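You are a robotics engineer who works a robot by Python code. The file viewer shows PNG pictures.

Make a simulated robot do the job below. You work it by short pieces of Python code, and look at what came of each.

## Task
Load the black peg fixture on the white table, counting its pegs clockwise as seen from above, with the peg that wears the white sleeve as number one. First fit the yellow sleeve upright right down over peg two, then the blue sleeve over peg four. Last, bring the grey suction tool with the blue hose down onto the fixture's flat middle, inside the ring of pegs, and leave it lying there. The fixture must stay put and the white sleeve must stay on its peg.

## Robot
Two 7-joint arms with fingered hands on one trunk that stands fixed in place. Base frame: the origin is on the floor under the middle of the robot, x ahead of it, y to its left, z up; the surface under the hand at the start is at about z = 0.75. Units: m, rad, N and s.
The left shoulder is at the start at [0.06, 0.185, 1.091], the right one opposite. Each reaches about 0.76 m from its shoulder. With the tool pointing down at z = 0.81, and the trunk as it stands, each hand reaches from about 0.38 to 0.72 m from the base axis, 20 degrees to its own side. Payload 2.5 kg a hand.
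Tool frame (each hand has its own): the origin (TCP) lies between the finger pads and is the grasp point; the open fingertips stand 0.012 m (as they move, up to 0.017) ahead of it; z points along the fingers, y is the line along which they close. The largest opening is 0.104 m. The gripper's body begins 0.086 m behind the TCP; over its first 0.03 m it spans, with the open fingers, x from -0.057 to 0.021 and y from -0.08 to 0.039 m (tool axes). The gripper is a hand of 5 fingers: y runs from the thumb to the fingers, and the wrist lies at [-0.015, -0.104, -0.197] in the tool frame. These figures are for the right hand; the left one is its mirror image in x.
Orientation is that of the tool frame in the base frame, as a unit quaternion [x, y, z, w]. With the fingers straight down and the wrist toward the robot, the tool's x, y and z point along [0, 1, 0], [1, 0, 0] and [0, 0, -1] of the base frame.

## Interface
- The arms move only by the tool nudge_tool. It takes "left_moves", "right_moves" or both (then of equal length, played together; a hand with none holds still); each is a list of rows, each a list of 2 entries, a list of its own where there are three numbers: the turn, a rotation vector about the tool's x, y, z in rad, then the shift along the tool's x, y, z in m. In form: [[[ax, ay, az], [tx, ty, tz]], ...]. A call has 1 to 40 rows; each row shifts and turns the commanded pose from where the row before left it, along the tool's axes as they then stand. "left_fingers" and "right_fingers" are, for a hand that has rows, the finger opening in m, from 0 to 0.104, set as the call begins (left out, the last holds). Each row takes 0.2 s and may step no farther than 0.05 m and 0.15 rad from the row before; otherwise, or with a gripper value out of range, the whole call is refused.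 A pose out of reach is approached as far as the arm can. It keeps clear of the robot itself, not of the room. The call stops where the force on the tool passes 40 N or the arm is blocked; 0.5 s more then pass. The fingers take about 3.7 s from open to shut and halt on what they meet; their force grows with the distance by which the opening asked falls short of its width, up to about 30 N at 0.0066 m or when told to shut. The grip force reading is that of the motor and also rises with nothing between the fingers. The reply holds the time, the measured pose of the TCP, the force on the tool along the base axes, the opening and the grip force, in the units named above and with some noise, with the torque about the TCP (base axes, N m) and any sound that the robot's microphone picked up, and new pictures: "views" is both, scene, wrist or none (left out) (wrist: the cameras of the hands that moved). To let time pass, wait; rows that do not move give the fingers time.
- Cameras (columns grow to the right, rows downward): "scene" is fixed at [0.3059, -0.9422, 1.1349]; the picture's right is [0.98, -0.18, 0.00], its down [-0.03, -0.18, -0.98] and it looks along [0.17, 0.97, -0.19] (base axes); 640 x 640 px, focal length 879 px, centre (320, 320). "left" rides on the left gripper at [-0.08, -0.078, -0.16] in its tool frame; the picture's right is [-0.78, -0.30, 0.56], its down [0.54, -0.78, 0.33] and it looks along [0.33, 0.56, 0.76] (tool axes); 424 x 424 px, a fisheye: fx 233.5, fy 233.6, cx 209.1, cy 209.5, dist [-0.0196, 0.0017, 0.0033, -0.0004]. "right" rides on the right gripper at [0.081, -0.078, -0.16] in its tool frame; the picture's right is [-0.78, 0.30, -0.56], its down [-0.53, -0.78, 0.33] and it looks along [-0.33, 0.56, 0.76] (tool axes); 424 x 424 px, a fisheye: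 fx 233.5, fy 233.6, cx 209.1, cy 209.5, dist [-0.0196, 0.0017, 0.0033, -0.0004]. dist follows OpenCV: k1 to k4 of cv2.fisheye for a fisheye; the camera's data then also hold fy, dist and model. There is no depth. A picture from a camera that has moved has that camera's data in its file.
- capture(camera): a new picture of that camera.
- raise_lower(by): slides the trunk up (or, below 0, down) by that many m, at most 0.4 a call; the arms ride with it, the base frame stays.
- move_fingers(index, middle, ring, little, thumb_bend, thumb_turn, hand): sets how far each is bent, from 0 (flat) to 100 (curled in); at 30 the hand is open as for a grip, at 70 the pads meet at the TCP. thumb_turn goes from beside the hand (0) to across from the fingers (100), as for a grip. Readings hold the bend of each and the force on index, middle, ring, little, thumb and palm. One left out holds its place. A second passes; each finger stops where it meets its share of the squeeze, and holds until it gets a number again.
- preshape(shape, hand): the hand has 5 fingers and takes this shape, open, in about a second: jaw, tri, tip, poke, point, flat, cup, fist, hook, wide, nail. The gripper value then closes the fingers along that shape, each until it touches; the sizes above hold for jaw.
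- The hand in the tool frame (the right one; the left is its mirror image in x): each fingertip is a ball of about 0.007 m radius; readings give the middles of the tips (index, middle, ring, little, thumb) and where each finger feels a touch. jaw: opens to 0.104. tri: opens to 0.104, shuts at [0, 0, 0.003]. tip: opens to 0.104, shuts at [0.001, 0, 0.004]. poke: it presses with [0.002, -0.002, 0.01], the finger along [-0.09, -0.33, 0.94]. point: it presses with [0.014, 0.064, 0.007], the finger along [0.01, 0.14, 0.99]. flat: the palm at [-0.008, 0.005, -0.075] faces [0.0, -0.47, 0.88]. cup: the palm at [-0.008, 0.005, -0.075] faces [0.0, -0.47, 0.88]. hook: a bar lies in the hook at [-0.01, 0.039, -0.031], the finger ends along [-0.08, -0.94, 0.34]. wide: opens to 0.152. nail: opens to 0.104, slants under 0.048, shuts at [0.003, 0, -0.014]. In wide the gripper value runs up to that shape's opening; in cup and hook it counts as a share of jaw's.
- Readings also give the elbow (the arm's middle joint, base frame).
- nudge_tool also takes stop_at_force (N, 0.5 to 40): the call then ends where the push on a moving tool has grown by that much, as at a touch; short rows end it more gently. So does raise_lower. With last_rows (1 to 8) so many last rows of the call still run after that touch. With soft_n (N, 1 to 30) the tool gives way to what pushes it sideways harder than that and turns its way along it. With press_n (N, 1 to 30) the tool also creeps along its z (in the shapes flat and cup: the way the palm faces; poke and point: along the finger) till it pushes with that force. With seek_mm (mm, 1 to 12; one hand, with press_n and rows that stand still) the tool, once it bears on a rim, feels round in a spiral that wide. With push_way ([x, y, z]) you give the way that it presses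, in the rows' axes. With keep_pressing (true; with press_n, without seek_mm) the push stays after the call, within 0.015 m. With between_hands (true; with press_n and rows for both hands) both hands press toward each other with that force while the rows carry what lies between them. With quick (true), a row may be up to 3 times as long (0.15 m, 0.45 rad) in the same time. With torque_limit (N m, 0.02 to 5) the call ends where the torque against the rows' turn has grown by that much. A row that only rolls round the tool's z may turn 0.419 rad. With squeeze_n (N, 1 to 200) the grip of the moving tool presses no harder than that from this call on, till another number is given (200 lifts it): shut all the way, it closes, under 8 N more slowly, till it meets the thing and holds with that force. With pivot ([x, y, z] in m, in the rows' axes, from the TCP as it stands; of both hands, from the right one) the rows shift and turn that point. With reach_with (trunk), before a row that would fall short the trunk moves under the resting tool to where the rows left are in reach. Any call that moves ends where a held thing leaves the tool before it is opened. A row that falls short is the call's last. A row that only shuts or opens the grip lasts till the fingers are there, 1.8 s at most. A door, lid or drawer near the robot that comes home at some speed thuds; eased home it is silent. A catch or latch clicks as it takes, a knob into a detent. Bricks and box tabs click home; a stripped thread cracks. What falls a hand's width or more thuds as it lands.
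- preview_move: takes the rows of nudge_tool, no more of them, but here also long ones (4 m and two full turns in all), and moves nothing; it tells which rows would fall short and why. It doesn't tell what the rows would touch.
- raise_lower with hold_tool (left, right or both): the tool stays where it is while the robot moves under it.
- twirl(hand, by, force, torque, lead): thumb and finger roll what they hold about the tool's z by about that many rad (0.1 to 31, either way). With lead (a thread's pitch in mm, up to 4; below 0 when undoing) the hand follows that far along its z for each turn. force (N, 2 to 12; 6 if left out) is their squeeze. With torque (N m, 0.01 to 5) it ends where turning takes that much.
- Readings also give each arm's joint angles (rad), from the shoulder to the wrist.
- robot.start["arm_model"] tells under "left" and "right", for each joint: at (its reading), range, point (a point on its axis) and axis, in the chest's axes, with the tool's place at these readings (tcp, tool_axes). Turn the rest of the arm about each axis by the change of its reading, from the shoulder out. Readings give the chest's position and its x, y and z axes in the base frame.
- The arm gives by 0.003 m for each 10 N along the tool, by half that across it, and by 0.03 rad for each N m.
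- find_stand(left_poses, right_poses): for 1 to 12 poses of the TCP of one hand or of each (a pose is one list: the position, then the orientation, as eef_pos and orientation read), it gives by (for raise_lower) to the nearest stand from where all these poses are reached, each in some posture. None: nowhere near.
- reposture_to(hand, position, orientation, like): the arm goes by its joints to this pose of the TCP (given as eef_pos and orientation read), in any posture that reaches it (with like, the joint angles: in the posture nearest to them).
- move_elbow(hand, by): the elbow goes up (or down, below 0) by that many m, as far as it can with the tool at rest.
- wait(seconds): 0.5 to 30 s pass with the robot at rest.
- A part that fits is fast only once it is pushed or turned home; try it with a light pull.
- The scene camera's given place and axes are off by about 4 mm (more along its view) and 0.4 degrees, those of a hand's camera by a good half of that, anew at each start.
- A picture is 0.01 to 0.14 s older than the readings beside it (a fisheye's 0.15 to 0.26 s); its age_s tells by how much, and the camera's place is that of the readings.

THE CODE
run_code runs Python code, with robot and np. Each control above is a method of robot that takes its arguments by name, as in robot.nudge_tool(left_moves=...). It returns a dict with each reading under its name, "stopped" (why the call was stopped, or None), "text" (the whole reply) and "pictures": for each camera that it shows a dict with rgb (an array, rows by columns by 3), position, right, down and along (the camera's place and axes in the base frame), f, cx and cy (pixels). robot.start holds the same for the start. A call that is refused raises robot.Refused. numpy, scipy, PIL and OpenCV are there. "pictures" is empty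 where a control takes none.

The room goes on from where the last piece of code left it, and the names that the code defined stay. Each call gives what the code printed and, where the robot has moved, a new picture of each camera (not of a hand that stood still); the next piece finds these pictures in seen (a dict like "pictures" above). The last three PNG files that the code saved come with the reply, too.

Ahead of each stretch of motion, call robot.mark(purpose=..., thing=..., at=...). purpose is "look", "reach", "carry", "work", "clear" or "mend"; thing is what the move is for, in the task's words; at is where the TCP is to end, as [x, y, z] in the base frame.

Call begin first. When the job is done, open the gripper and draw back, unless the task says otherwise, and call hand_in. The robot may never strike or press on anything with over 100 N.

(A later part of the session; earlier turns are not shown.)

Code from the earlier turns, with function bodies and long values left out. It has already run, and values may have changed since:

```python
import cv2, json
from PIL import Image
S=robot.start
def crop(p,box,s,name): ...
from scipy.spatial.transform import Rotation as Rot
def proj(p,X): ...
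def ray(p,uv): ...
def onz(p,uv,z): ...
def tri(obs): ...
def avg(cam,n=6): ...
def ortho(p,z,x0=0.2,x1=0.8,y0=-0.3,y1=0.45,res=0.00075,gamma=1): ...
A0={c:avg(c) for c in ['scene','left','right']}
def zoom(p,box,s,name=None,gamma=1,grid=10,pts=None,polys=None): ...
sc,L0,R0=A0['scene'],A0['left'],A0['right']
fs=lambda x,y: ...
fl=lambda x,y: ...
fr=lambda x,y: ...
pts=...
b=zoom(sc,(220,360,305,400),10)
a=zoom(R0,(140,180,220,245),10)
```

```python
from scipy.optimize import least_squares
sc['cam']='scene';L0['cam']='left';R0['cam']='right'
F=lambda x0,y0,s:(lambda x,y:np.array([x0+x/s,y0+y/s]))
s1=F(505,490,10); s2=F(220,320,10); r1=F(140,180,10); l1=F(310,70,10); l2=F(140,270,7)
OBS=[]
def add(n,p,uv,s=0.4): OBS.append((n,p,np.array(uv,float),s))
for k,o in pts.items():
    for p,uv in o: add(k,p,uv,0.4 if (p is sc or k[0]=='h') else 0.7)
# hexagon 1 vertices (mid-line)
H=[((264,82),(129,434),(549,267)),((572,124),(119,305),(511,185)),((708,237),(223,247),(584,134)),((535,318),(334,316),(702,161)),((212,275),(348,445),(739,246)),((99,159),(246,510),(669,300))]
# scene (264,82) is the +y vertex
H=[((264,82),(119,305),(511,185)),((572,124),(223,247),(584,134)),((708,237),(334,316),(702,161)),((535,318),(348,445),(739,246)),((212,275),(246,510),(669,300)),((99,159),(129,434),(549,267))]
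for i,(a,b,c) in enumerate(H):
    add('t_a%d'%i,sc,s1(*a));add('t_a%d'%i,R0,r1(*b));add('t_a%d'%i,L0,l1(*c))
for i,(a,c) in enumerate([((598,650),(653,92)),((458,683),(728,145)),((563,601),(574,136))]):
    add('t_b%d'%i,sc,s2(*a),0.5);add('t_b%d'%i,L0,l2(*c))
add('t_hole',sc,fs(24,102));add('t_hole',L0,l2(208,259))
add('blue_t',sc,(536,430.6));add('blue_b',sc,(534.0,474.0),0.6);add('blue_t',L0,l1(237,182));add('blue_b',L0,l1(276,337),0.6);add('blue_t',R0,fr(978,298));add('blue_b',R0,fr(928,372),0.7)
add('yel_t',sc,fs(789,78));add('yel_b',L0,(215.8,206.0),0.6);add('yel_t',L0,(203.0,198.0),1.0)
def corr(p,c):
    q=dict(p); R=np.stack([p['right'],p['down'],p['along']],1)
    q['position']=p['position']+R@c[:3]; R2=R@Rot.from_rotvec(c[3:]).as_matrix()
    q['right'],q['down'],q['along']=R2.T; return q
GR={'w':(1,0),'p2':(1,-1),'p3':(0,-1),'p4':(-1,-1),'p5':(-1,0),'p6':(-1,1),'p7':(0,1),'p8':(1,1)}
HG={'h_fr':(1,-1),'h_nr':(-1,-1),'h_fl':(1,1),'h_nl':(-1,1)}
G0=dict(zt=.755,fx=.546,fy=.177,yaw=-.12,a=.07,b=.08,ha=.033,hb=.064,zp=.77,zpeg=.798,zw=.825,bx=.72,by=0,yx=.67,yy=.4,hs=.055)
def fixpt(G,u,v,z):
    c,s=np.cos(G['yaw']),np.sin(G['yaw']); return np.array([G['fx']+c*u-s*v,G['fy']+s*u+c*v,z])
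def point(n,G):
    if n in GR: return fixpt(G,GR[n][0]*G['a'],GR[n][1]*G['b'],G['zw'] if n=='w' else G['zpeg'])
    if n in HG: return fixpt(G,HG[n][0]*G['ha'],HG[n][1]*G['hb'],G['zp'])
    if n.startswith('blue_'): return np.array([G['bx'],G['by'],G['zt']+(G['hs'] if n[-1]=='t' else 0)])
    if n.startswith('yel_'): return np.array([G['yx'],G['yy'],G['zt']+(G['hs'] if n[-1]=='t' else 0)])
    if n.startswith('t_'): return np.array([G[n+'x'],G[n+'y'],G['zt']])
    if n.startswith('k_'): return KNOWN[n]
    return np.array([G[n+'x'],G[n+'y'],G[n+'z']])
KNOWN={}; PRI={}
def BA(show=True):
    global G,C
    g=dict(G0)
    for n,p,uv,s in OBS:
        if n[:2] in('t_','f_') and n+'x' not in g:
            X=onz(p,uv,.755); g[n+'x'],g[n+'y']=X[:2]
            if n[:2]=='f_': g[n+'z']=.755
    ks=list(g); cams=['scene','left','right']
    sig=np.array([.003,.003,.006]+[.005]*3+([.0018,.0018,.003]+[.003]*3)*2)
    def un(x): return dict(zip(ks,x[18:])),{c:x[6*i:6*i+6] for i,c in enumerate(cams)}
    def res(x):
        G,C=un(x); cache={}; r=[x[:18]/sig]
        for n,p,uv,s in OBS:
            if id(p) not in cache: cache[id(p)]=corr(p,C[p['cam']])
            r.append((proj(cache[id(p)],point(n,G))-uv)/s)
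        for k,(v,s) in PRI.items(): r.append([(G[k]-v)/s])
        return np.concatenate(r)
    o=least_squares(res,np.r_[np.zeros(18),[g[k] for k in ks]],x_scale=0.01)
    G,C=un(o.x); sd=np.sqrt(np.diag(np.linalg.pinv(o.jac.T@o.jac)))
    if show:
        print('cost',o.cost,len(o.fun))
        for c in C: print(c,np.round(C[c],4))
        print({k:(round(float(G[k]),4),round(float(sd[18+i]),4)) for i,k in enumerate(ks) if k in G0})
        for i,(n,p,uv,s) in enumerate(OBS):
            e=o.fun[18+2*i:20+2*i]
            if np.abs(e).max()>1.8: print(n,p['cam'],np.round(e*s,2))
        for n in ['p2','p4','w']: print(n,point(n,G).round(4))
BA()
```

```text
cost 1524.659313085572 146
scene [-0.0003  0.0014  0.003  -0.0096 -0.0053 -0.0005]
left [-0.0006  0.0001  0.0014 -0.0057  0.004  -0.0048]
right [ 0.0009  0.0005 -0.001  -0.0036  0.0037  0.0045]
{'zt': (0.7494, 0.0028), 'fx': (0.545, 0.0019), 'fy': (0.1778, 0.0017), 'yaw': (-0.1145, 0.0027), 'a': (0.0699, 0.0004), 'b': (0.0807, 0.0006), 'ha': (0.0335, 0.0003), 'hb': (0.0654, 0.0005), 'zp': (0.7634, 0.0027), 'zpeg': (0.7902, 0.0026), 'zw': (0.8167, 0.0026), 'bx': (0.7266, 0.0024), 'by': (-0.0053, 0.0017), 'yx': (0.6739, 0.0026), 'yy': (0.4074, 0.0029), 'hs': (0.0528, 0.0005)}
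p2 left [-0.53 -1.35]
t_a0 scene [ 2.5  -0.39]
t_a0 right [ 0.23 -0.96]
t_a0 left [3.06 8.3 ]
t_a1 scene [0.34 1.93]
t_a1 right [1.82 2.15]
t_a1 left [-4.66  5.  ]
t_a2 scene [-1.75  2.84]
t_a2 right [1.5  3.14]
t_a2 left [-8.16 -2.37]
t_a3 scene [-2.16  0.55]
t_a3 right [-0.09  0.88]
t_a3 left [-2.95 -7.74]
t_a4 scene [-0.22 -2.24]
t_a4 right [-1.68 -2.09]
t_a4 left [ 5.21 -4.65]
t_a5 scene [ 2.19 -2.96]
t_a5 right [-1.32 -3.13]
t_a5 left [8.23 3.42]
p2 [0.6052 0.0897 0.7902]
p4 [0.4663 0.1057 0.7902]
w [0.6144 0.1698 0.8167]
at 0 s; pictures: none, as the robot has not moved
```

```python
Lh=[(549,267),(511,185),(584,134),(702,161),(739,246),(669,300)]
OBS=[(n,p,(l1(*Lh[int(n[3])]) if (n.startswith('t_a') and p is L0) else uv),s) for n,p,uv,s in OBS]
BA()
cc=lambda p:corr(p,C[p['cam']])
zoom(sc,(135,410,255,495),9,'a.png',0.7)
zoom(R0,(0,290,60,375),11,'b.png',0.8)
zoom(L0,(370,205,424,305),10,'c.png',0.8)
```

```text
cost 22.283995553459587 146
scene [-0.0023  0.0028  0.0037 -0.0076 -0.0036 -0.0058]
left [-0.0002  0.0001  0.0014 -0.0028 -0.0007 -0.0027]
right [ 0.0014 -0.0005 -0.0014 -0.0009  0.0024  0.0025]
{'zt': (0.7506, 0.0028), 'fx': (0.5458, 0.0019), 'fy': (0.179, 0.0017), 'yaw': (-0.115, 0.0027), 'a': (0.0699, 0.0004), 'b': (0.0807, 0.0006), 'ha': (0.0335, 0.0003), 'hb': (0.0655, 0.0005), 'zp': (0.7645, 0.0027), 'zpeg': (0.7911, 0.0026), 'zw': (0.8181, 0.0026), 'bx': (0.7274, 0.0024), 'by': (-0.0039, 0.0017), 'yx': (0.6751, 0.0026), 'yy': (0.4087, 0.0029), 'hs': (0.0533, 0.0005)}
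p2 left [-0.47 -1.31]
p2 [0.606  0.0908 0.7911]
p4 [0.4671 0.1068 0.7911]
w [0.6153 0.1709 0.8181]
at 0 s; pictures: a.png, b.png, c.png
```

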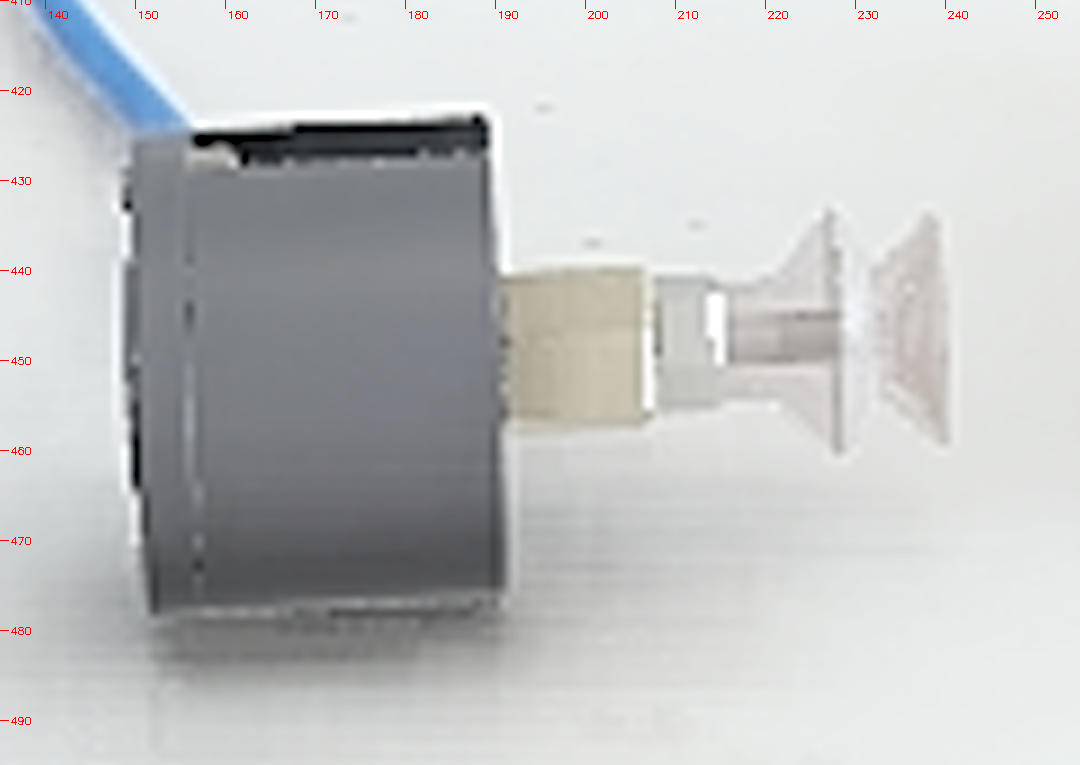

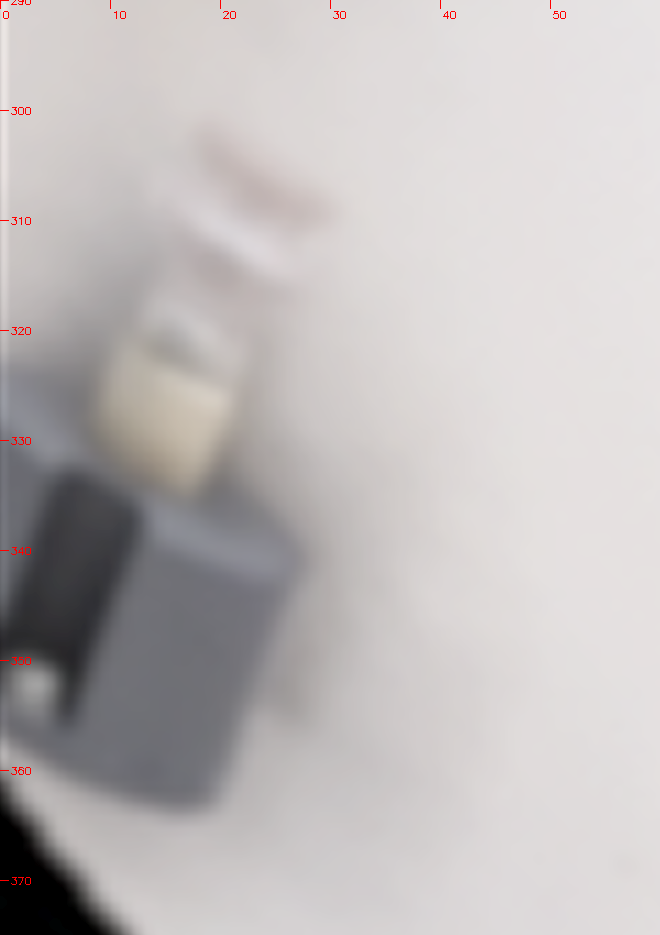

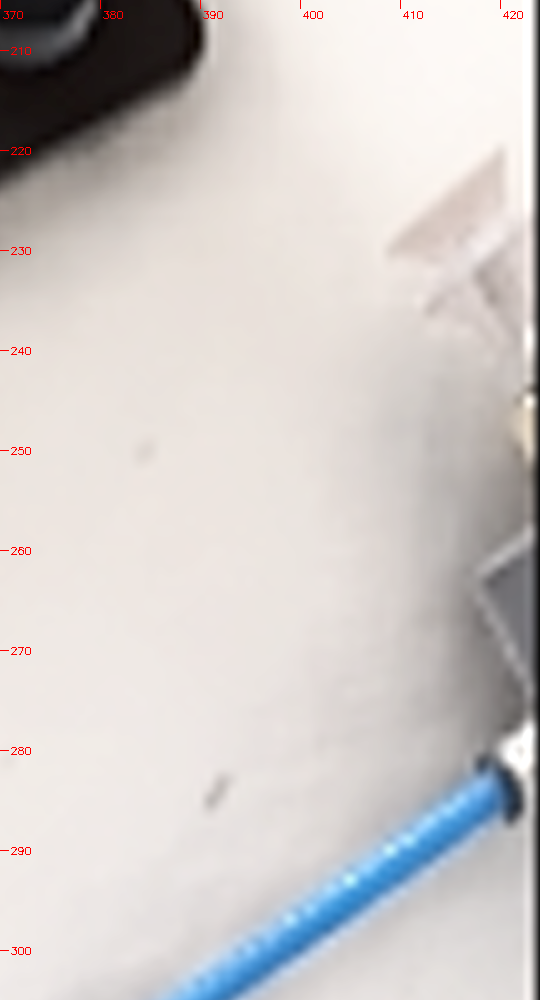

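```python
s3=F(135,410,9); r3=F(0,290,11); l3=F(370,205,10)
S_,L_,R_=cc(sc),cc(L0),cc(R0)
print('cup tip',tri([(S_,s3(943,328)),(L_,l3(445,198)),(R_,r3(268,168))]))
print('brass',tri([(S_,s3(576,349)),(R_,r3(165,415))]))
def ony(p,uv,y):
    d=ray(p,uv); return p['position']+d*(y-p['position'][1])/d[1]
for n,uv in dict(tl=(133,138),tr=(487,118),bl=(150,615),br=(503,596),cup=(943,328),cupt=(930,215),cupb=(945,442)).items(): print(n,ony(S_,s3(*uv),0.063).round(4))
print('hose end',onz(L_,l3(500,785),0.78), 'anchor',onz(L_,l2(400,462),0.752))
# diameters
def dia(p,u0,u1,v,X): return np.arccos(ray(p,(u0,v))@ray(p,(u1,v)))*np.linalg.norm(X-p['position'])
print('blue',dia(S_,519.6,550.6,450,point('blue_t',G)-[0,0,.025]),'white',dia(S_,390.8,418.7,400,point('w',G)),'yel',dia(S_,390.5,412.6,365,point('yel_t',G)),'peg',dia(S_,292.5,315.2,438,point('p4',G)))
print(ony(S_,fs(203,552),0.1068),ony(S_,fs(203,628),0.1068))
a=ortho(R_,0.78,0.22,0.42,-0.02,0.16,0.0003); b=ortho(L_,0.78,0.22,0.42,-0.02,0.16,0.0003)
Image.fromarray(np.hstack([a,b])).save('a.png')
Image.fromarray(ortho(L_,0.755,0.18,0.8,-0.05,0.75,0.0008)).save('b.png')
zoom(sc,(290,20,490,250),5,'c.png',0.8)
```

```text
cup tip (array([0.38266897, 0.06277526, 0.78065511]), [array([-0.3, -0.2]), array([0.1, 0.2]), array([ 0.3, -0.3])])
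brass (array([0.33483596, 0.0627187 , 0.7801875 ]), [array([ 0., -0.]), array([0., 0.])])
tl [0.2785 0.063  0.8119]
tr [0.324  0.063  0.8124]
bl [0.2786 0.063  0.7466]
br [0.3245 0.063  0.7464]
cup [0.383  0.063  0.7803]
cupt [0.3815 0.063  0.7961]
cupb [0.3831 0.063  0.7644]
hose end [0.29195467 0.1077162  0.78      ] anchor [0.39665933 0.57041618 0.752     ]
blue 0.035750378161968195 white 0.03739606858137006 yel 0.0357267763128952 peg 0.02843356967020601
[0.46720985 0.1068     0.77960171] [0.46723441 0.1068     0.76289436]
at 0 s; pictures: a.png, b.png, c.png
```

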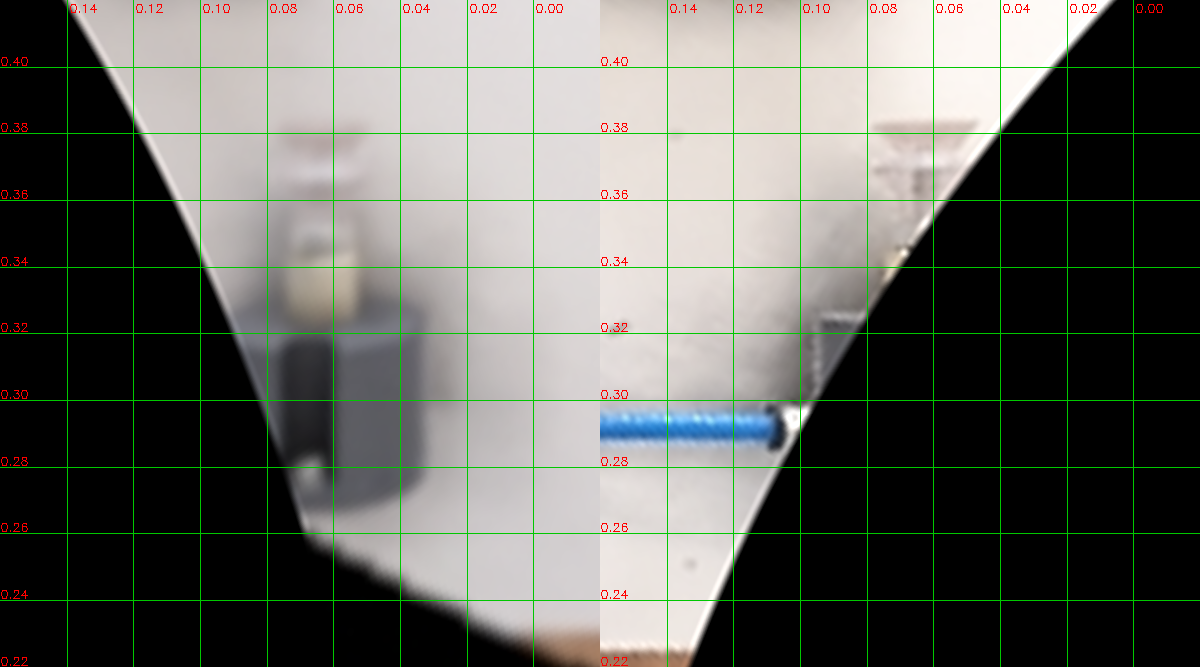

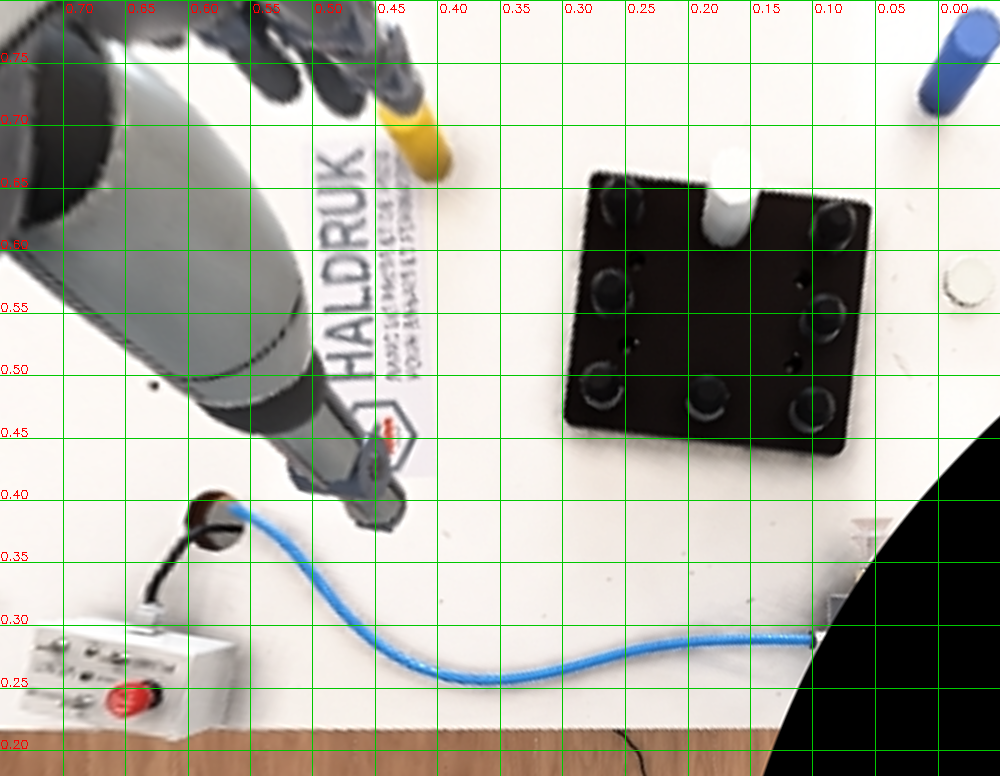

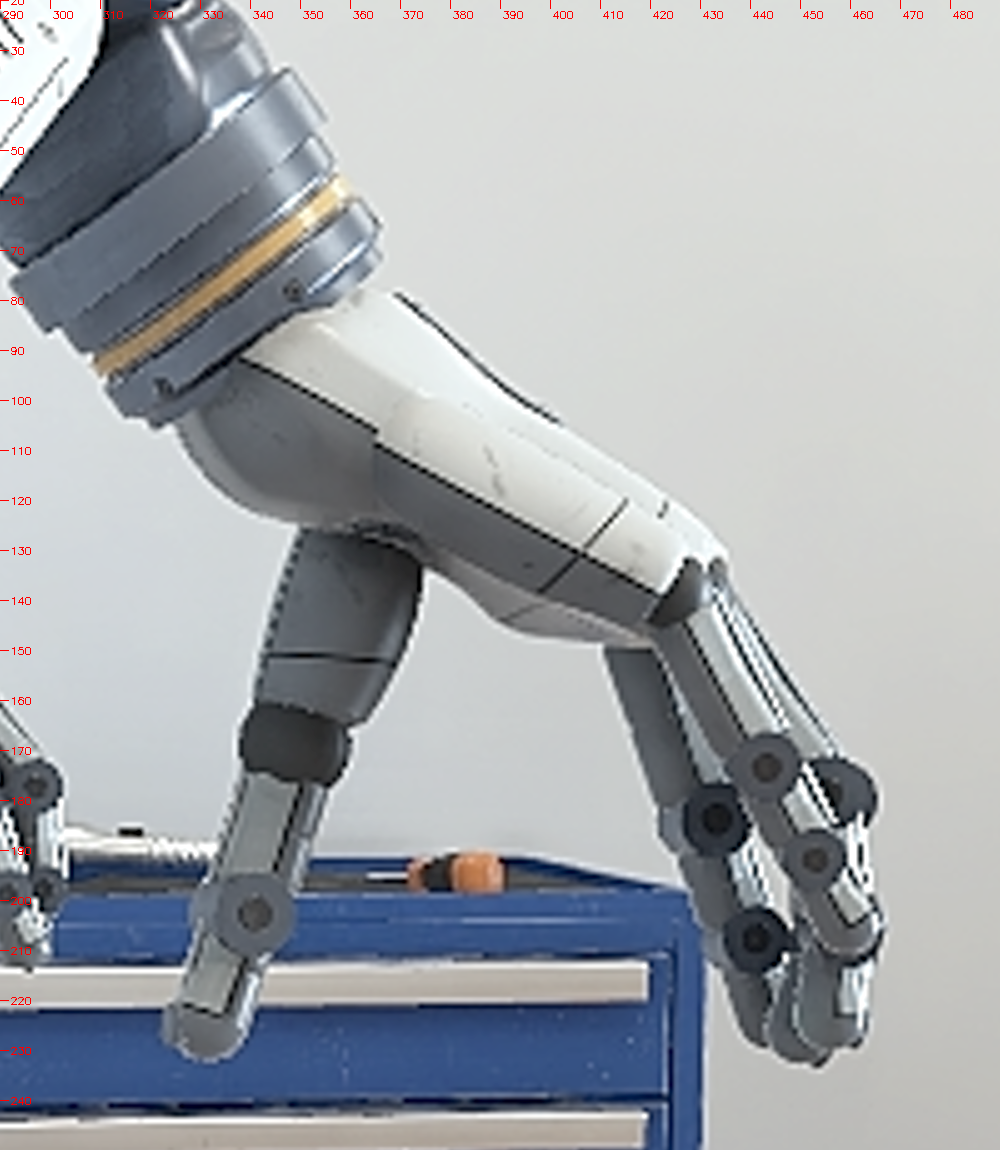

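```python
RD=np.array([[0,1,0],[1,0,0],[0,0,-1.]])
def ori(hand,yaw,pitch=0,roll=0):
    # pitch>0: fingers point away from wrist side; roll>0: little finger side lower
    sg=1 if hand=='right' else -1
    return (Rot.from_euler('z',yaw,degrees=True)*Rot.from_euler('y',-pitch,degrees=True)*Rot.from_euler('x',sg*roll,degrees=True)).as_matrix()@RD
def pq(p,R): return [float(v) for v in list(p)+list(Rot.from_matrix(R).as_quat())]
print(ori('right',0,0,40).round(2))
Y=np.array([G['yx'],G['yy'],0.792]); B=np.array([G['bx'],G['by'],0.792])
for y,p,r in [(20,0,0),(24,8,0),(24,10,0),(24,12,0),(24,15,0),(24,18,0),(45,8,15),(60,0,25),(65,0,30),(55,8,25),(60,8,30)]:
    print('Y',y,p,r,robot.find_stand(left_poses=[pq(Y,ori('left',y,p,r))])['text'])
for y,p,r in [(10,22,0),(10,26,0),(-38,0,40),(-40,0,45),(-42,0,50),(-30,8,35),(-32,8,40),(-25,10,30),(-35,8,45)]:
    print('B',y,p,r,robot.find_stand(right_poses=[pq(B,ori('right',y,p,r))])['text'])
T=np.array([0.31,0.063,0.783])
for h in ['left','right']:
    print('T',h,robot.find_stand(**{h+'_poses':[pq(T,ori(h,-90)),pq([.54,.175,.8],ori(h,-70))]})['text'])
print(robot.preview_move(left_moves=[[[0,0,1.0],[0,0.5,0]]]))
```

```text
[[ 0.    1.    0.  ]
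 [ 0.77  0.    0.64]
 [ 0.64  0.   -0.77]]
Y 20 0 0 by: None
Y 24 8 0 by: None
Y 24 10 0 by: None
Y 24 12 0 by: None
Y 24 15 0 by: -0.1
Y 24 18 0 by: -0.1
Y 45 8 15 by: None
Y 60 0 25 by: None
Y 65 0 30 by: -0.1
Y 55 8 25 by: -0.1
Y 60 8 30 by: -0.1
B 10 22 0 by: None
B 10 26 0 by: None
B -38 0 40 by: None
B -40 0 45 by: None
B -42 0 50 by: -0.2
B -30 8 35 by: None
B -32 8 40 by: None
B -25 10 30 by: None
B -35 8 45 by: -0.2
T left by: -0.1
T right by: None
{'stopped': None, 'text': 'left hand would fall short: row 1 (row 1: joint 4 at its end (1 is at the shoulder); short by 0.299 m and 0.593 rad; no clear posture reaches the last pose from here; with reach_with the robot looks for a place from which the rows are in reach)\nleft fingertips at the last pose, as now bent (base frame): [[0.952, 0.255, 1.044], [0.967, 0.263, 1.043], [0.982, 0.272, 1.047], [0.993, 0.282, 1.066], [0.894, 0.357, 1.045]]', 'left hand would fall short': 'row 1 (row 1: joint 4 at its end (1 is at the shoulder); short by 0.299 m and 0.593 rad; no clear posture reaches the last pose from here; with reach_with the robot looks for a place from which the rows are in reach)', 'left fingertips at the last pose, as now bent (base frame)': [[0.952, 0.255, 1.044], [0.967, 0.263, 1.043], [0.982, 0.272, 1.047], [0.993, 0.282, 1.066], [0.894, 0.357, 1.045]], 'pictures': {}}
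at 0 s; pictures: scene
```

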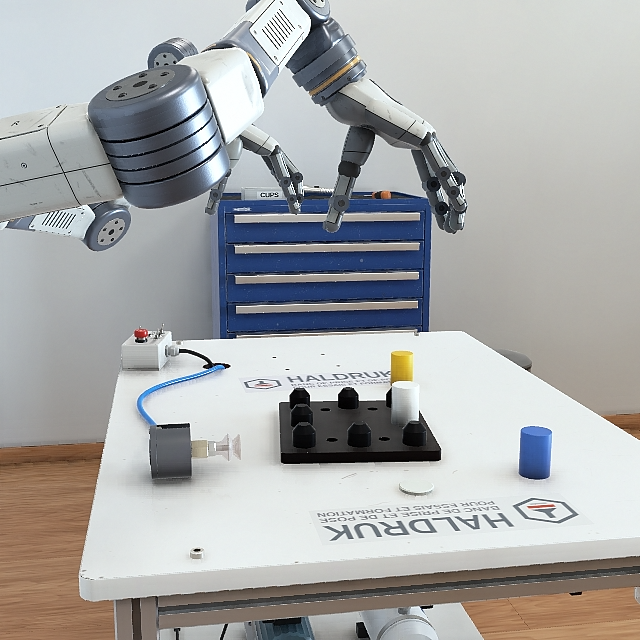

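```python
AM=S['arm_model']
def fk(h,q,cz):
    m=AM[h]; R=np.eye(3); t=np.zeros(3); P=[]
    for i in range(7):
        p=np.array(m['point'][i]); P.append(R@p+t)
        a=np.array(m['axis'][i]); Ri=Rot.from_rotvec(a/np.linalg.norm(a)*(q[i]-m['at'][i])).as_matrix()
        t=t+R@(p-Ri@p); R=R@Ri
    o=np.array([0,0,cz])
    return R@np.array(m['tcp'])+t+o, R@np.array(m['tool_axes']).T, np.array(P)+o
def ik(h,p,R,cz,q0,w=0.003):
    lo,hi=np.array(AM[h]['range']).T
    def res(q):
        a,b,_=fk(h,q,cz); return np.r_[a-p,0.3*Rot.from_matrix(b@R.T).as_rotvec(),w*(q-q0)]
    o=least_squares(res,np.clip(q0,lo+1e-4,hi-1e-4),bounds=(lo,hi))
    return o.x,np.linalg.norm(o.fun[:6])
for q4 in [0.035,0.1,0.2,0.3,0.4,0.5,0.6,0.8]:
    q=np.array(AM['left']['at']);q[3]=q4; P=fk('left',q,1.091)[2]; print(q4,np.linalg.norm(P[5]-P[1]))
def wd(h,p,R,cz):
    sg=1 if h=='right' else -1
    w=p+R@np.array([-.015*sg,-.104,-.197]); return w.round(3),round(np.linalg.norm(w-[.06,-.185*sg,cz]),4)
for y,p,r in [(24,12,0),(24,15,0),(60,0,25),(65,0,30),(55,8,25)]: print('Y',y,p,r,wd('left',Y,ori('left',y,p,r),.991))
for y,p,r in [(10,26,0),(10,30,0),(-40,0,45),(-42,0,50),(-32,8,40),(-35,8,45),(-30,12,40),(-20,15,30)]: print('B',y,p,r,wd('right',B,ori('right',y,p,r),.891),wd('right',B,ori('right',y,p,r),.96)[1])
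```

```text
0.035 0.5306254584207027
0.1 0.5313424650757151
0.2 0.531350068277364
0.3 0.5300300521908882
0.4 0.5273857197639907
0.5 0.5234236877611363
0.6 0.5181538704313652
0.8 0.5037468694288298
Y 24 12 0 (array([0.539, 0.364, 0.963]), np.float64(0.5119))
Y 24 15 0 (array([0.531, 0.361, 0.955]), np.float64(0.5037))
Y 60 0 25 (array([0.539, 0.367, 0.964]), np.float64(0.5133))
Y 65 0 30 (array([0.53 , 0.362, 0.955]), np.float64(0.5034))
Y 55 8 25 (array([0.523, 0.36 , 0.948]), np.float64(0.4969))
B 10 26 0 (array([ 0.553, -0.05 ,  0.923]), np.float64(0.5121)) 0.5124
B 10 30 0 (array([ 0.544, -0.051,  0.911]), np.float64(0.5027)) 0.5048
B -40 0 45 (array([ 0.551, -0.052,  0.921]), np.float64(0.5099)) 0.5106
B -42 0 50 (array([ 0.543, -0.054,  0.907]), np.float64(0.5005)) 0.503
B -32 8 40 (array([ 0.55 , -0.056,  0.917]), np.float64(0.5075)) 0.5086
B -35 8 45 (array([ 0.542, -0.057,  0.905]), np.float64(0.4992)) 0.502
B -30 12 40 (array([ 0.545, -0.058,  0.909]), np.float64(0.5015)) 0.5038
B -20 15 30 (array([ 0.555, -0.06 ,  0.923]), np.float64(0.5117)) 0.5121
at 0 s; pictures: none, as the robot has not moved
```

```python
from scipy.spatial.transform import Slerp
from scipy.interpolate import PchipInterpolator
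ST=dict(S)
def upd(r):
    for k,v in r.items():
        if k!='pictures': ST[k]=v
    return r
def pose(h): return np.array(ST[h+'_eef_pos'],float),Rot.from_quat(ST[h+'_orientation']).as_matrix()
def torows(p,R,poses):
    rows=[]
    for p2,R2 in poses:
        rows.append([Rot.from_matrix(R.T@R2).as_rotvec().tolist(),(R.T@(np.asarray(p2)-p)).tolist()]); p,R=np.asarray(p2),R2
    return rows
def seg(a,b,step=0.04,rstep=0.12,n=None):
    p,R=a;p2,R2=b;p=np.asarray(p,float);p2=np.asarray(p2,float)
    rv=Rot.from_matrix(R.T@R2).as_rotvec()
    if n is None: n=max(1,int(np.ceil(max(np.linalg.norm(p2-p)/step,np.linalg.norm(rv)/rstep))))
    return [(p+(p2-p)*i/n,R@Rot.from_rotvec(rv*i/n).as_matrix()) for i in range(1,n+1)]
def prev(h,poses):
    return robot.preview_move(**{h+'_moves':torows(*pose(h),poses)})['text'].split('\n')[0]
for y,p,r in [(24,6,0),(24,8,0),(24,10,0),(24,12,0),(24,15,0),(60,0,25),(45,8,15)]:
    print('Y',y,p,r,wd('left',Y,ori('left',y,p,r),.971)[1],prev('left',seg(pose('left'),(Y+[0,0,.12],ori('left',y,p,r)))))
for y,p,r in [(10,22,0),(10,26,0),(-38,0,40),(-40,0,45),(-42,0,50),(-30,8,35),(-32,8,40),(-25,10,30),(-20,15,30)]:
    print('B',y,p,r,wd('right',B,ori('right',y,p,r),.971)[1],prev('right',seg(pose('right'),(B+[0,0,.12],ori('right',y,p,r)))))
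```

```text
Y 24 6 0 0.5298 every row is in reach
Y 24 8 0 0.5234 every row is in reach
Y 24 10 0 0.5172 every row is in reach
Y 24 12 0 0.5112 every row is in reach
Y 24 15 0 0.5026 every row is in reach
Y 60 0 25 0.5127 every row is in reach
Y 45 8 15 0.5101 every row is in reach
B 10 22 0 0.5218 every row is in reach
B 10 26 0 0.5133 every row is in reach
B -38 0 40 0.52 every row is in reach
B -40 0 45 0.5115 every row is in reach
B -42 0 50 0.5043 every row is in reach
B -30 8 35 0.5168 every row is in reach
B -32 8 40 0.5097 every row is in reach
B -25 10 30 0.521 every row is in reach
B -20 15 30 0.513 every row is in reach
at 0 s; pictures: scene
```

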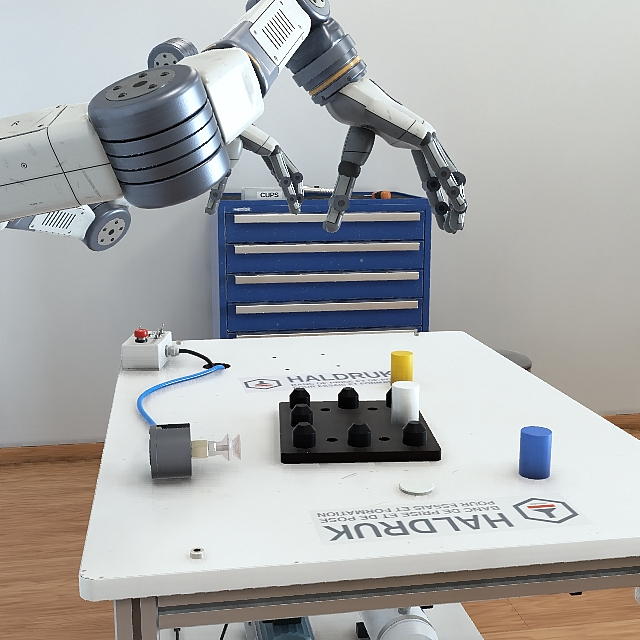

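```python
def show(r,h):
    upd(r); print('stopped:',r['stopped'],'t',r.get('t'))
    for l in r['text'].split('\n'):
        if not l.startswith(('left','right','t:','chest axes','trunk')) or l.startswith(h): print(' ',l)
robot.mark(purpose='reach',thing='yellow sleeve',at=[0.675,0.409,0.793])
show(robot.preshape(shape='tri',hand='left'),'left')
show(robot.raise_lower(by=-0.11),'left')
```

```text
stopped: None t 0.9
  left_eef_pos: [0.4262, 0.3065, 1.0476]
  left_orientation: [0.707, 0.707, 0.0, 0.0]
  left_ft_force: [0.5, -0.7, 0.2]
  left_torque: [-0.01, 0.03, -0.01]
  left_grip_width: 0.1022
  left_finger_force: 0.0
  left_shape: tri
  left_bend: [31.0, 30.0, 92.0, 92.0, 30.0, 97.0]
  left_finger forces: [0.0, 0.0, 0.1, 0.1, 0.1, 0.1]
  left_fingertips: [[-0.0083, 0.0589, 0.0033], [0.009, 0.0591, 0.0033], [0.0251, -0.0076, -0.0501], [0.0363, -0.0081, -0.0549], [0.0001, -0.058, 0.0015]]
  left_joint angles: [1.033, 0.986, -0.175, 1.941, 1.129, -1.99, 0.443]
  left_elbow: [0.1978, 0.4089, 1.0349]
  chest position: [-0.0006, -0.0006, 1.0918]
stopped: None t 2.9
  left_eef_pos: [0.4261, 0.3065, 0.9382]
  left_orientation: [0.707, 0.707, 0.0, 0.0]
  left_ft_force: [-0.2, -0.9, -0.4]
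  left_torque: [-0.01, -0.02, -0.02]
  left_grip_width: 0.1022
  left_finger_force: 0.1
  left_shape: tri
  left_bend: [31.0, 30.0, 95.0, 96.0, 30.0, 97.0]
  left_finger forces: [0.1, 0.0, 0.1, 0.1, 0.0, 0.0]
  left_fingertips: [[-0.0083, 0.0589, 0.0033], [0.009, 0.0591, 0.0033], [0.025, -0.007, -0.0549], [0.0381, -0.0088, -0.0616], [0.0003, -0.0602, 0.0018]]
  left_joint angles: [1.04, 0.986, -0.178, 1.939, 1.131, -1.991, 0.445]
  left_elbow: [0.2015, 0.4073, 0.919]
  chest position: [0.0009, 0.0003, 0.9817]
at 3 s; pictures: scene, right, left
```

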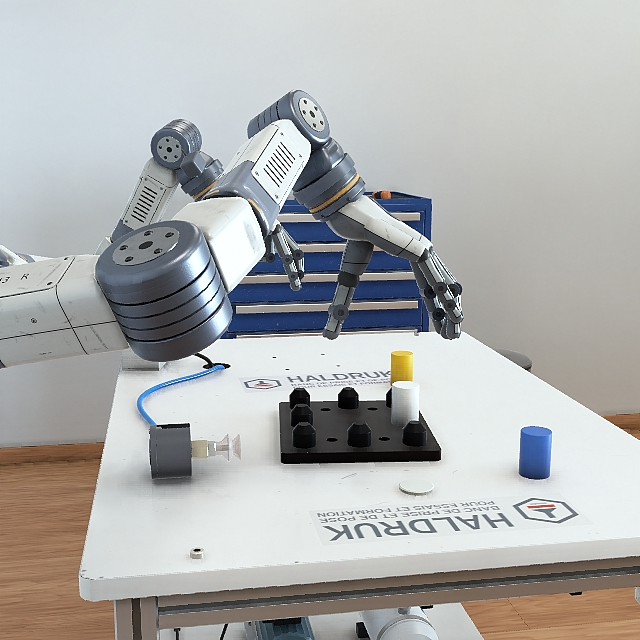

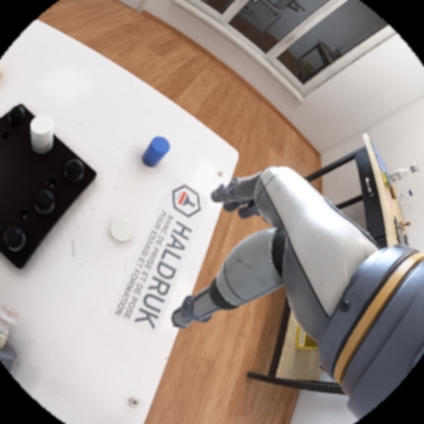

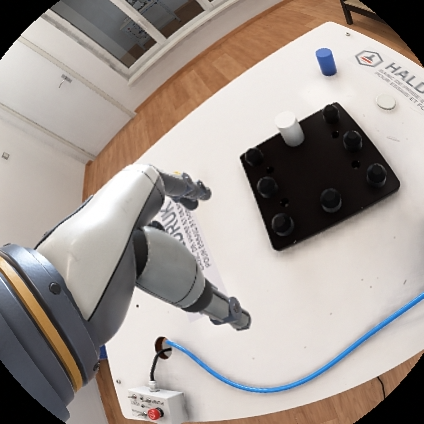

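```python
def shot(cam,n=5):
    p=avg(cam,n); p['cam']=cam; return p
L1=shot('left'); R1=shot('right'); S1=shot('scene')
def flow(way,step=0.04,rstep=0.11,ease=True):
    # smooth curve through the poses of way (first = present pose)
    P=np.array([w[0] for w in way],float); Rs=Rot.from_matrix([w[1] for w in way])
    d=[max(np.linalg.norm(P[i+1]-P[i])/step,(Rs[i].inv()*Rs[i+1]).magnitude()/rstep,1e-3) for i in range(len(P)-1)]
    t=np.r_[0,np.cumsum(d)]; f=PchipInterpolator(t,P); rv=(Rs*Rs[0].inv()).as_rotvec(); g=PchipInterpolator(t,rv)
    n=int(np.ceil(t[-1]))+(2 if ease else 0)
    w=np.ones(n)
    if ease and n>=4: w[0]=w[-1]=0.35; w[1]=w[-2]=0.75
    s=np.cumsum(w)/w.sum()*t[-1]
    return [(f(x),(Rot.from_rotvec(g(x))*Rs[0]).as_matrix()) for x in s]
def go(h,poses,fingers=None,still=0,start=None,**kw):
    rows=torows(*(start or pose(h)),poses)+[[[0,0,0],[0,0,0]]]*still
    a={h+'_moves':rows}
    if fingers is not None: a[h+'_fingers']=fingers
    r=robot.nudge_tool(**a,**kw); show(r,h); return r
RY=ori('left',24,10)
path=flow([pose('left'),([0.60,0.378,0.875],ori('left',18,8)),([G['yx'],G['yy'],0.835],RY)])
print(len(path),prev('left',path))
r=go('left',path,fingers=0.066)
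```

```text
10 every row is in reach
stopped: None t 5.4
  left_eef_pos: [0.675, 0.4093, 0.8349]
  left_orientation: [0.543, 0.835, 0.073, 0.047]
  left_ft_force: [0.6, -1.2, -0.8]
  left_torque: [0.0, 0.01, 0.0]
  left_grip_width: 0.0659
  left_finger_force: 0.0
  left_shape: tri
  left_bend: [44.0, 45.0, 95.0, 96.0, 45.0, 99.0]
  left_finger forces: [0.1, 0.0, 0.0, 0.0, 0.0, 0.1]
  left_fingertips: [[-0.0076, 0.0402, 0.0035], [0.0085, 0.0396, 0.0037], [0.025, -0.007, -0.0549], [0.0363, -0.0081, -0.0604], [0.0, -0.0407, 0.0031]]
  left_joint angles: [1.372, 0.541, -0.599, 0.607, 0.511, -1.072, 0.284]
  left_elbow: [0.2952, 0.3131, 0.9501]
  left joints allow a turn about the tool's z of: [0.349, -0.524]
  chest position: [0.0009, 0.0003, 0.9814]
at 5 s; pictures: scene, left
```

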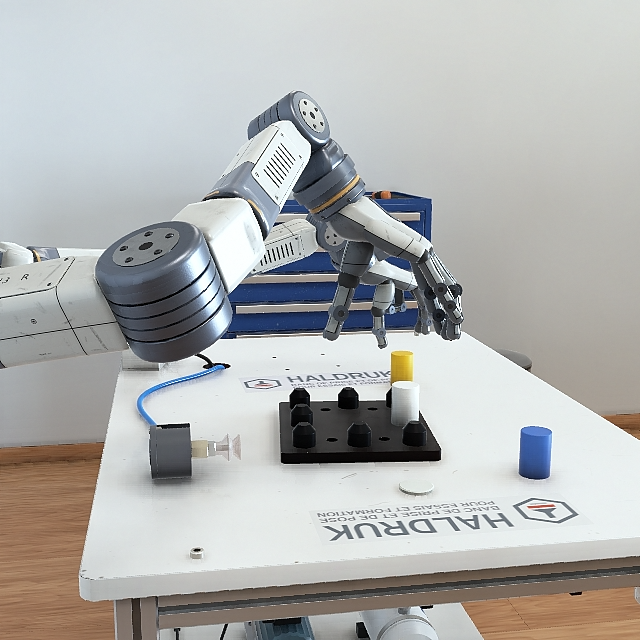

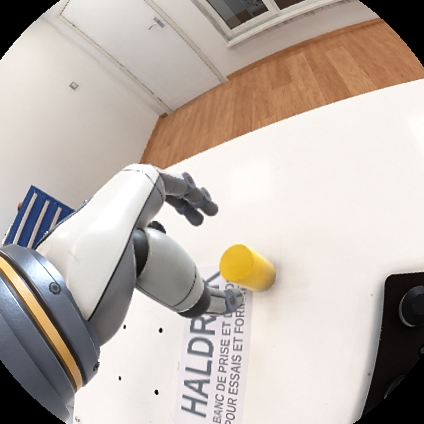

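```python
L2=shot('left'); S2=shot('scene')
def circ(c,r,ax=(0,0,1),n=48):
    ax=np.array(ax,float);ax/=np.linalg.norm(ax); u=np.cross(ax,[0.3,1,0.1]);u/=np.linalg.norm(u);v=np.cross(ax,u)
    t=np.linspace(0,2*np.pi,n+1)[:,None]; return np.array(c)+r*(np.cos(t)*u+np.sin(t)*v)
def tips(h):
    p,R=pose(h); return p+np.array(ST[h+'_fingertips'])@R.T
def fixpolys():
    o=[]
    for n in GR:
        X=point(n,G)
        if n=='w': o+=[circ(X,.018),circ([X[0],X[1],G['zp']],.018)]
        else: o+=[circ(X,.006),circ([X[0],X[1],G['zp']],.014)]
    for n in HG: o.append(circ(point(n,G),.006))
    return o
yp=[circ(point('yel_t',G),.018),circ(point('yel_b',G),.018)]
zoom(cc(L2),(170,180,300,330),7,'a.png',1,polys=yp,pts=tips('left'))
zoom(cc(S2),(350,290,450,400),9,'b.png',1,polys=yp,pts=tips('left'))
zoom(cc(L1),(230,90,410,260),6,'c.png',0.5,polys=fixpolys())
```

```text
at 5 s; pictures: a.png, b.png, c.png
```

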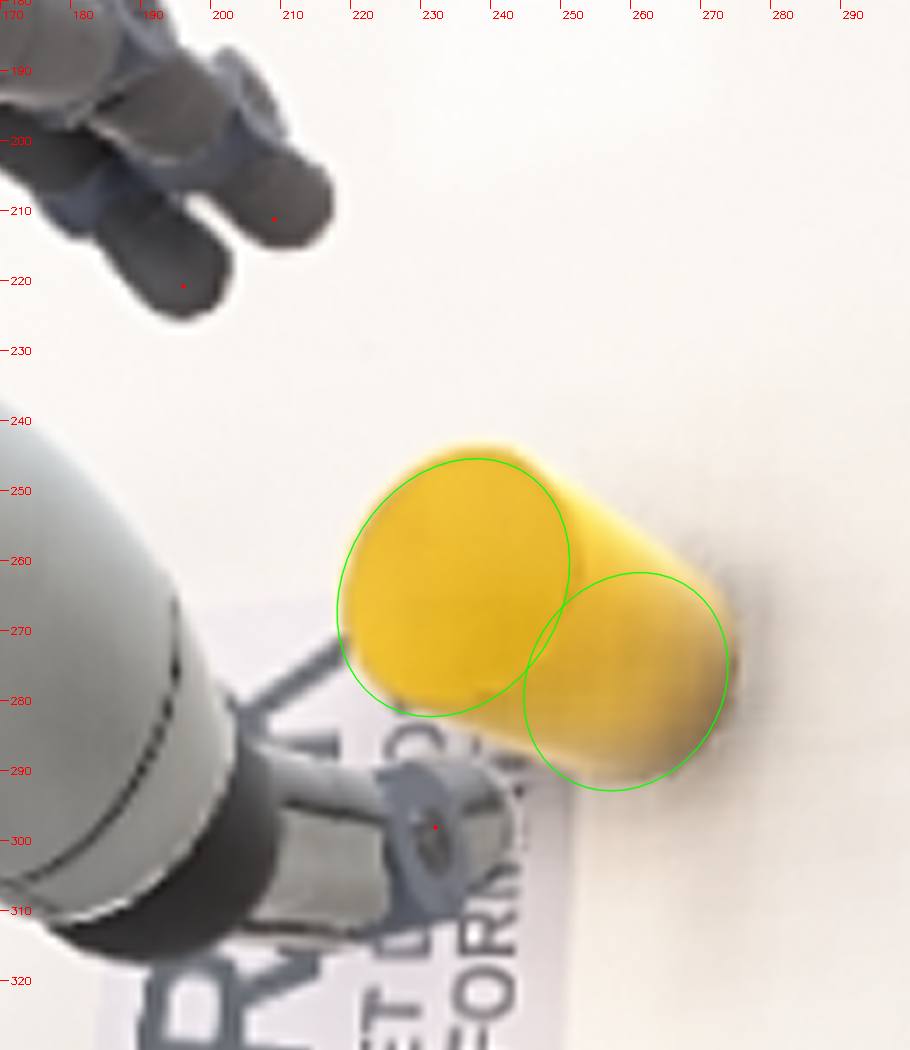

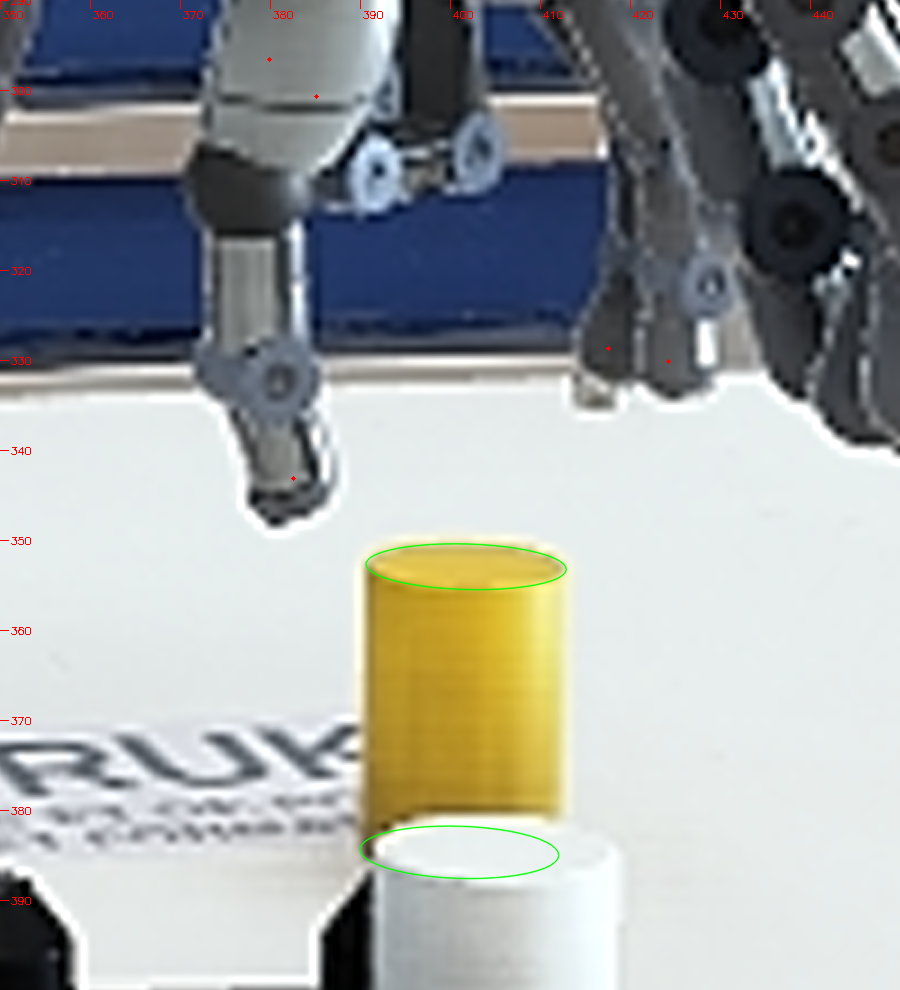

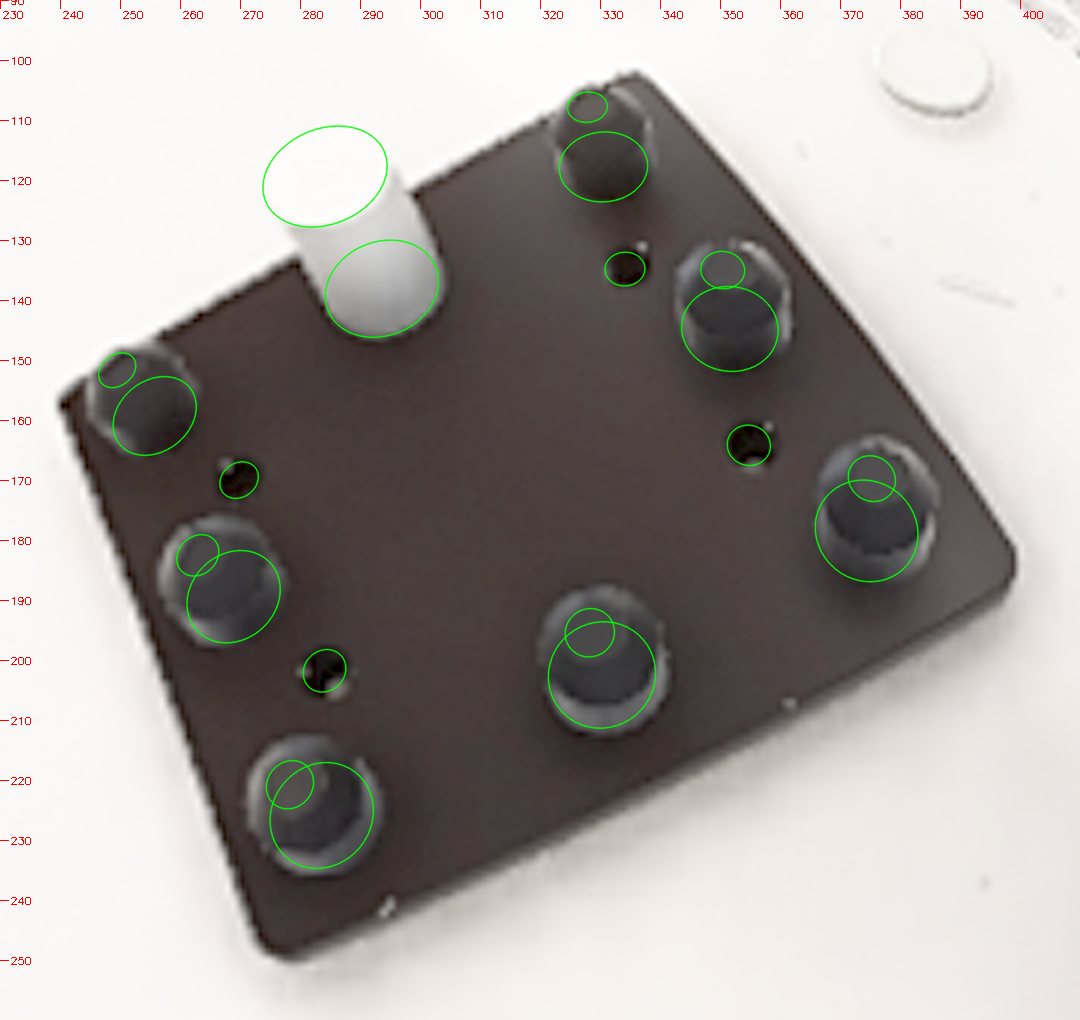

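```python
def addoff(n,p,d,s=0.5): add(n,p,proj(cc(p),point(n,G))+d,s)
addoff('yel_t',L2,[1.0,-1.3]);addoff('yel_b',L2,[1.0,-0.8])
for n,d in dict(h_fr=[.5,0],h_nr=[.4,0],h_fl=[.2,.1],h_nl=[.3,.2],w=[.7,0],p2=[.6,0],p3=[.6,0],p4=[.8,0],p5=[.5,0],p6=[.4,.2]).items(): addoff(n,L1,d)
BA()
Yg=np.array([G['yx'],G['yy'],G['zt']+0.038]); Yg[:2]-=0.0005*RY[:2,1]
print(Yg)
assert np.linalg.norm(Yg[:2]-[.675,.409])<0.004
r=go('left',seg(pose('left'),(Yg,RY),0.016),fingers=0.056)
r=robot.nudge_tool(left_moves=[[[0,0,0],[0,0,0]]],left_fingers=0.0,squeeze_n=9); show(r,'left')
```

```text
cost 24.770480779799687 170
scene [-0.0024  0.0033  0.0002 -0.0078 -0.0031 -0.0059]
left [-0.0015  0.0004  0.0022 -0.0027  0.001  -0.0029]
right [ 0.0017 -0.0005 -0.0011 -0.0006  0.0026  0.0024]
{'zt': (0.7492, 0.002), 'fx': (0.5465, 0.0013), 'fy': (0.1792, 0.0013), 'yaw': (-0.1154, 0.0023), 'a': (0.0701, 0.0003), 'b': (0.0812, 0.0004), 'ha': (0.0336, 0.0002), 'hb': (0.0658, 0.0003), 'zp': (0.7631, 0.002), 'zpeg': (0.7898, 0.0019), 'zw': (0.8168, 0.002), 'bx': (0.7287, 0.0016), 'by': (-0.0041, 0.0016), 'yx': (0.6764, 0.0015), 'yy': (0.4096, 0.0014), 'hs': (0.0536, 0.0005)}
p2 left [-0.24 -1.39]
p2 [0.6068 0.0905 0.7898]
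p4 [0.4675 0.1067 0.7898]
w [0.6161 0.1711 0.8168]
[0.67599642 0.40936916 0.78716302]
stopped: None t 6.5
  left_eef_pos: [0.6745, 0.4093, 0.7852]
  left_orientation: [0.543, 0.835, 0.073, 0.047]
  left_ft_force: [-0.2, 0.1, 0.0]
  left_torque: [-0.02, -0.01, 0.0]
  left_grip_width: 0.0548
  left_finger_force: 0.1
  left_shape: tri
  left_bend: [48.0, 49.0, 95.0, 96.0, 50.0, 100.0]
  left_finger forces: [0.1, 0.0, 0.0, 0.1, 0.0, 0.0]
  left_fingertips: [[-0.0079, 0.0345, 0.0033], [0.0087, 0.0346, 0.0044], [0.025, -0.007, -0.0549], [0.0361, -0.0085, -0.0622], [-0.0006, -0.0345, 0.0032]]
  left_joint angles: [1.267, 0.541, -0.586, 0.607, 0.504, -0.976, 0.311]
  left_elbow: [0.292, 0.313, 0.9255]
  left joints allow a turn about the tool's z of: [0.349, -0.524]
  chest position: [0.0008, 0.0003, 0.9814]
stopped: None t 8.4
  left_eef_pos: [0.6753, 0.41, 0.7857]
  left_orientation: [0.543, 0.835, 0.073, 0.047]
  left_ft_force: [-0.5, 0.5, 1.5]
  left_mean force: [-0.08, 0.05, 0.23]
  left_torque: [-0.02, 0.02, 0.01]
  left_grip_width: 0.0288
  left_finger_force: 7.1
  left_shape: tri
  left_bend: [60.0, 60.0, 98.0, 99.0, 57.0, 100.0]
  left_finger forces: [4.2, 2.1, 0.1, 0.0, 6.4, 0.0]
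  left_fingertips: [[-0.0092, 0.0199, 0.0041], [0.0085, 0.0203, 0.0038], [0.0254, -0.0074, -0.0601], [0.0359, -0.0077, -0.0657], [0.0, -0.0258, 0.0024]]
  left_touch: [[-0.007, 0.0153, 0.0032], [0.0069, 0.0153, 0.0038], -, -, [0.0008, -0.0197, 0.0039]]
  left_joint angles: [1.269, 0.541, -0.586, 0.607, 0.504, -0.977, 0.311]
  left_elbow: [0.292, 0.313, 0.9255]
  left joints allow a turn about the tool's z of: [0.349, -0.524]
  chest position: [0.0008, 0.0003, 0.9814]
at 8 s; pictures: scene, left
```

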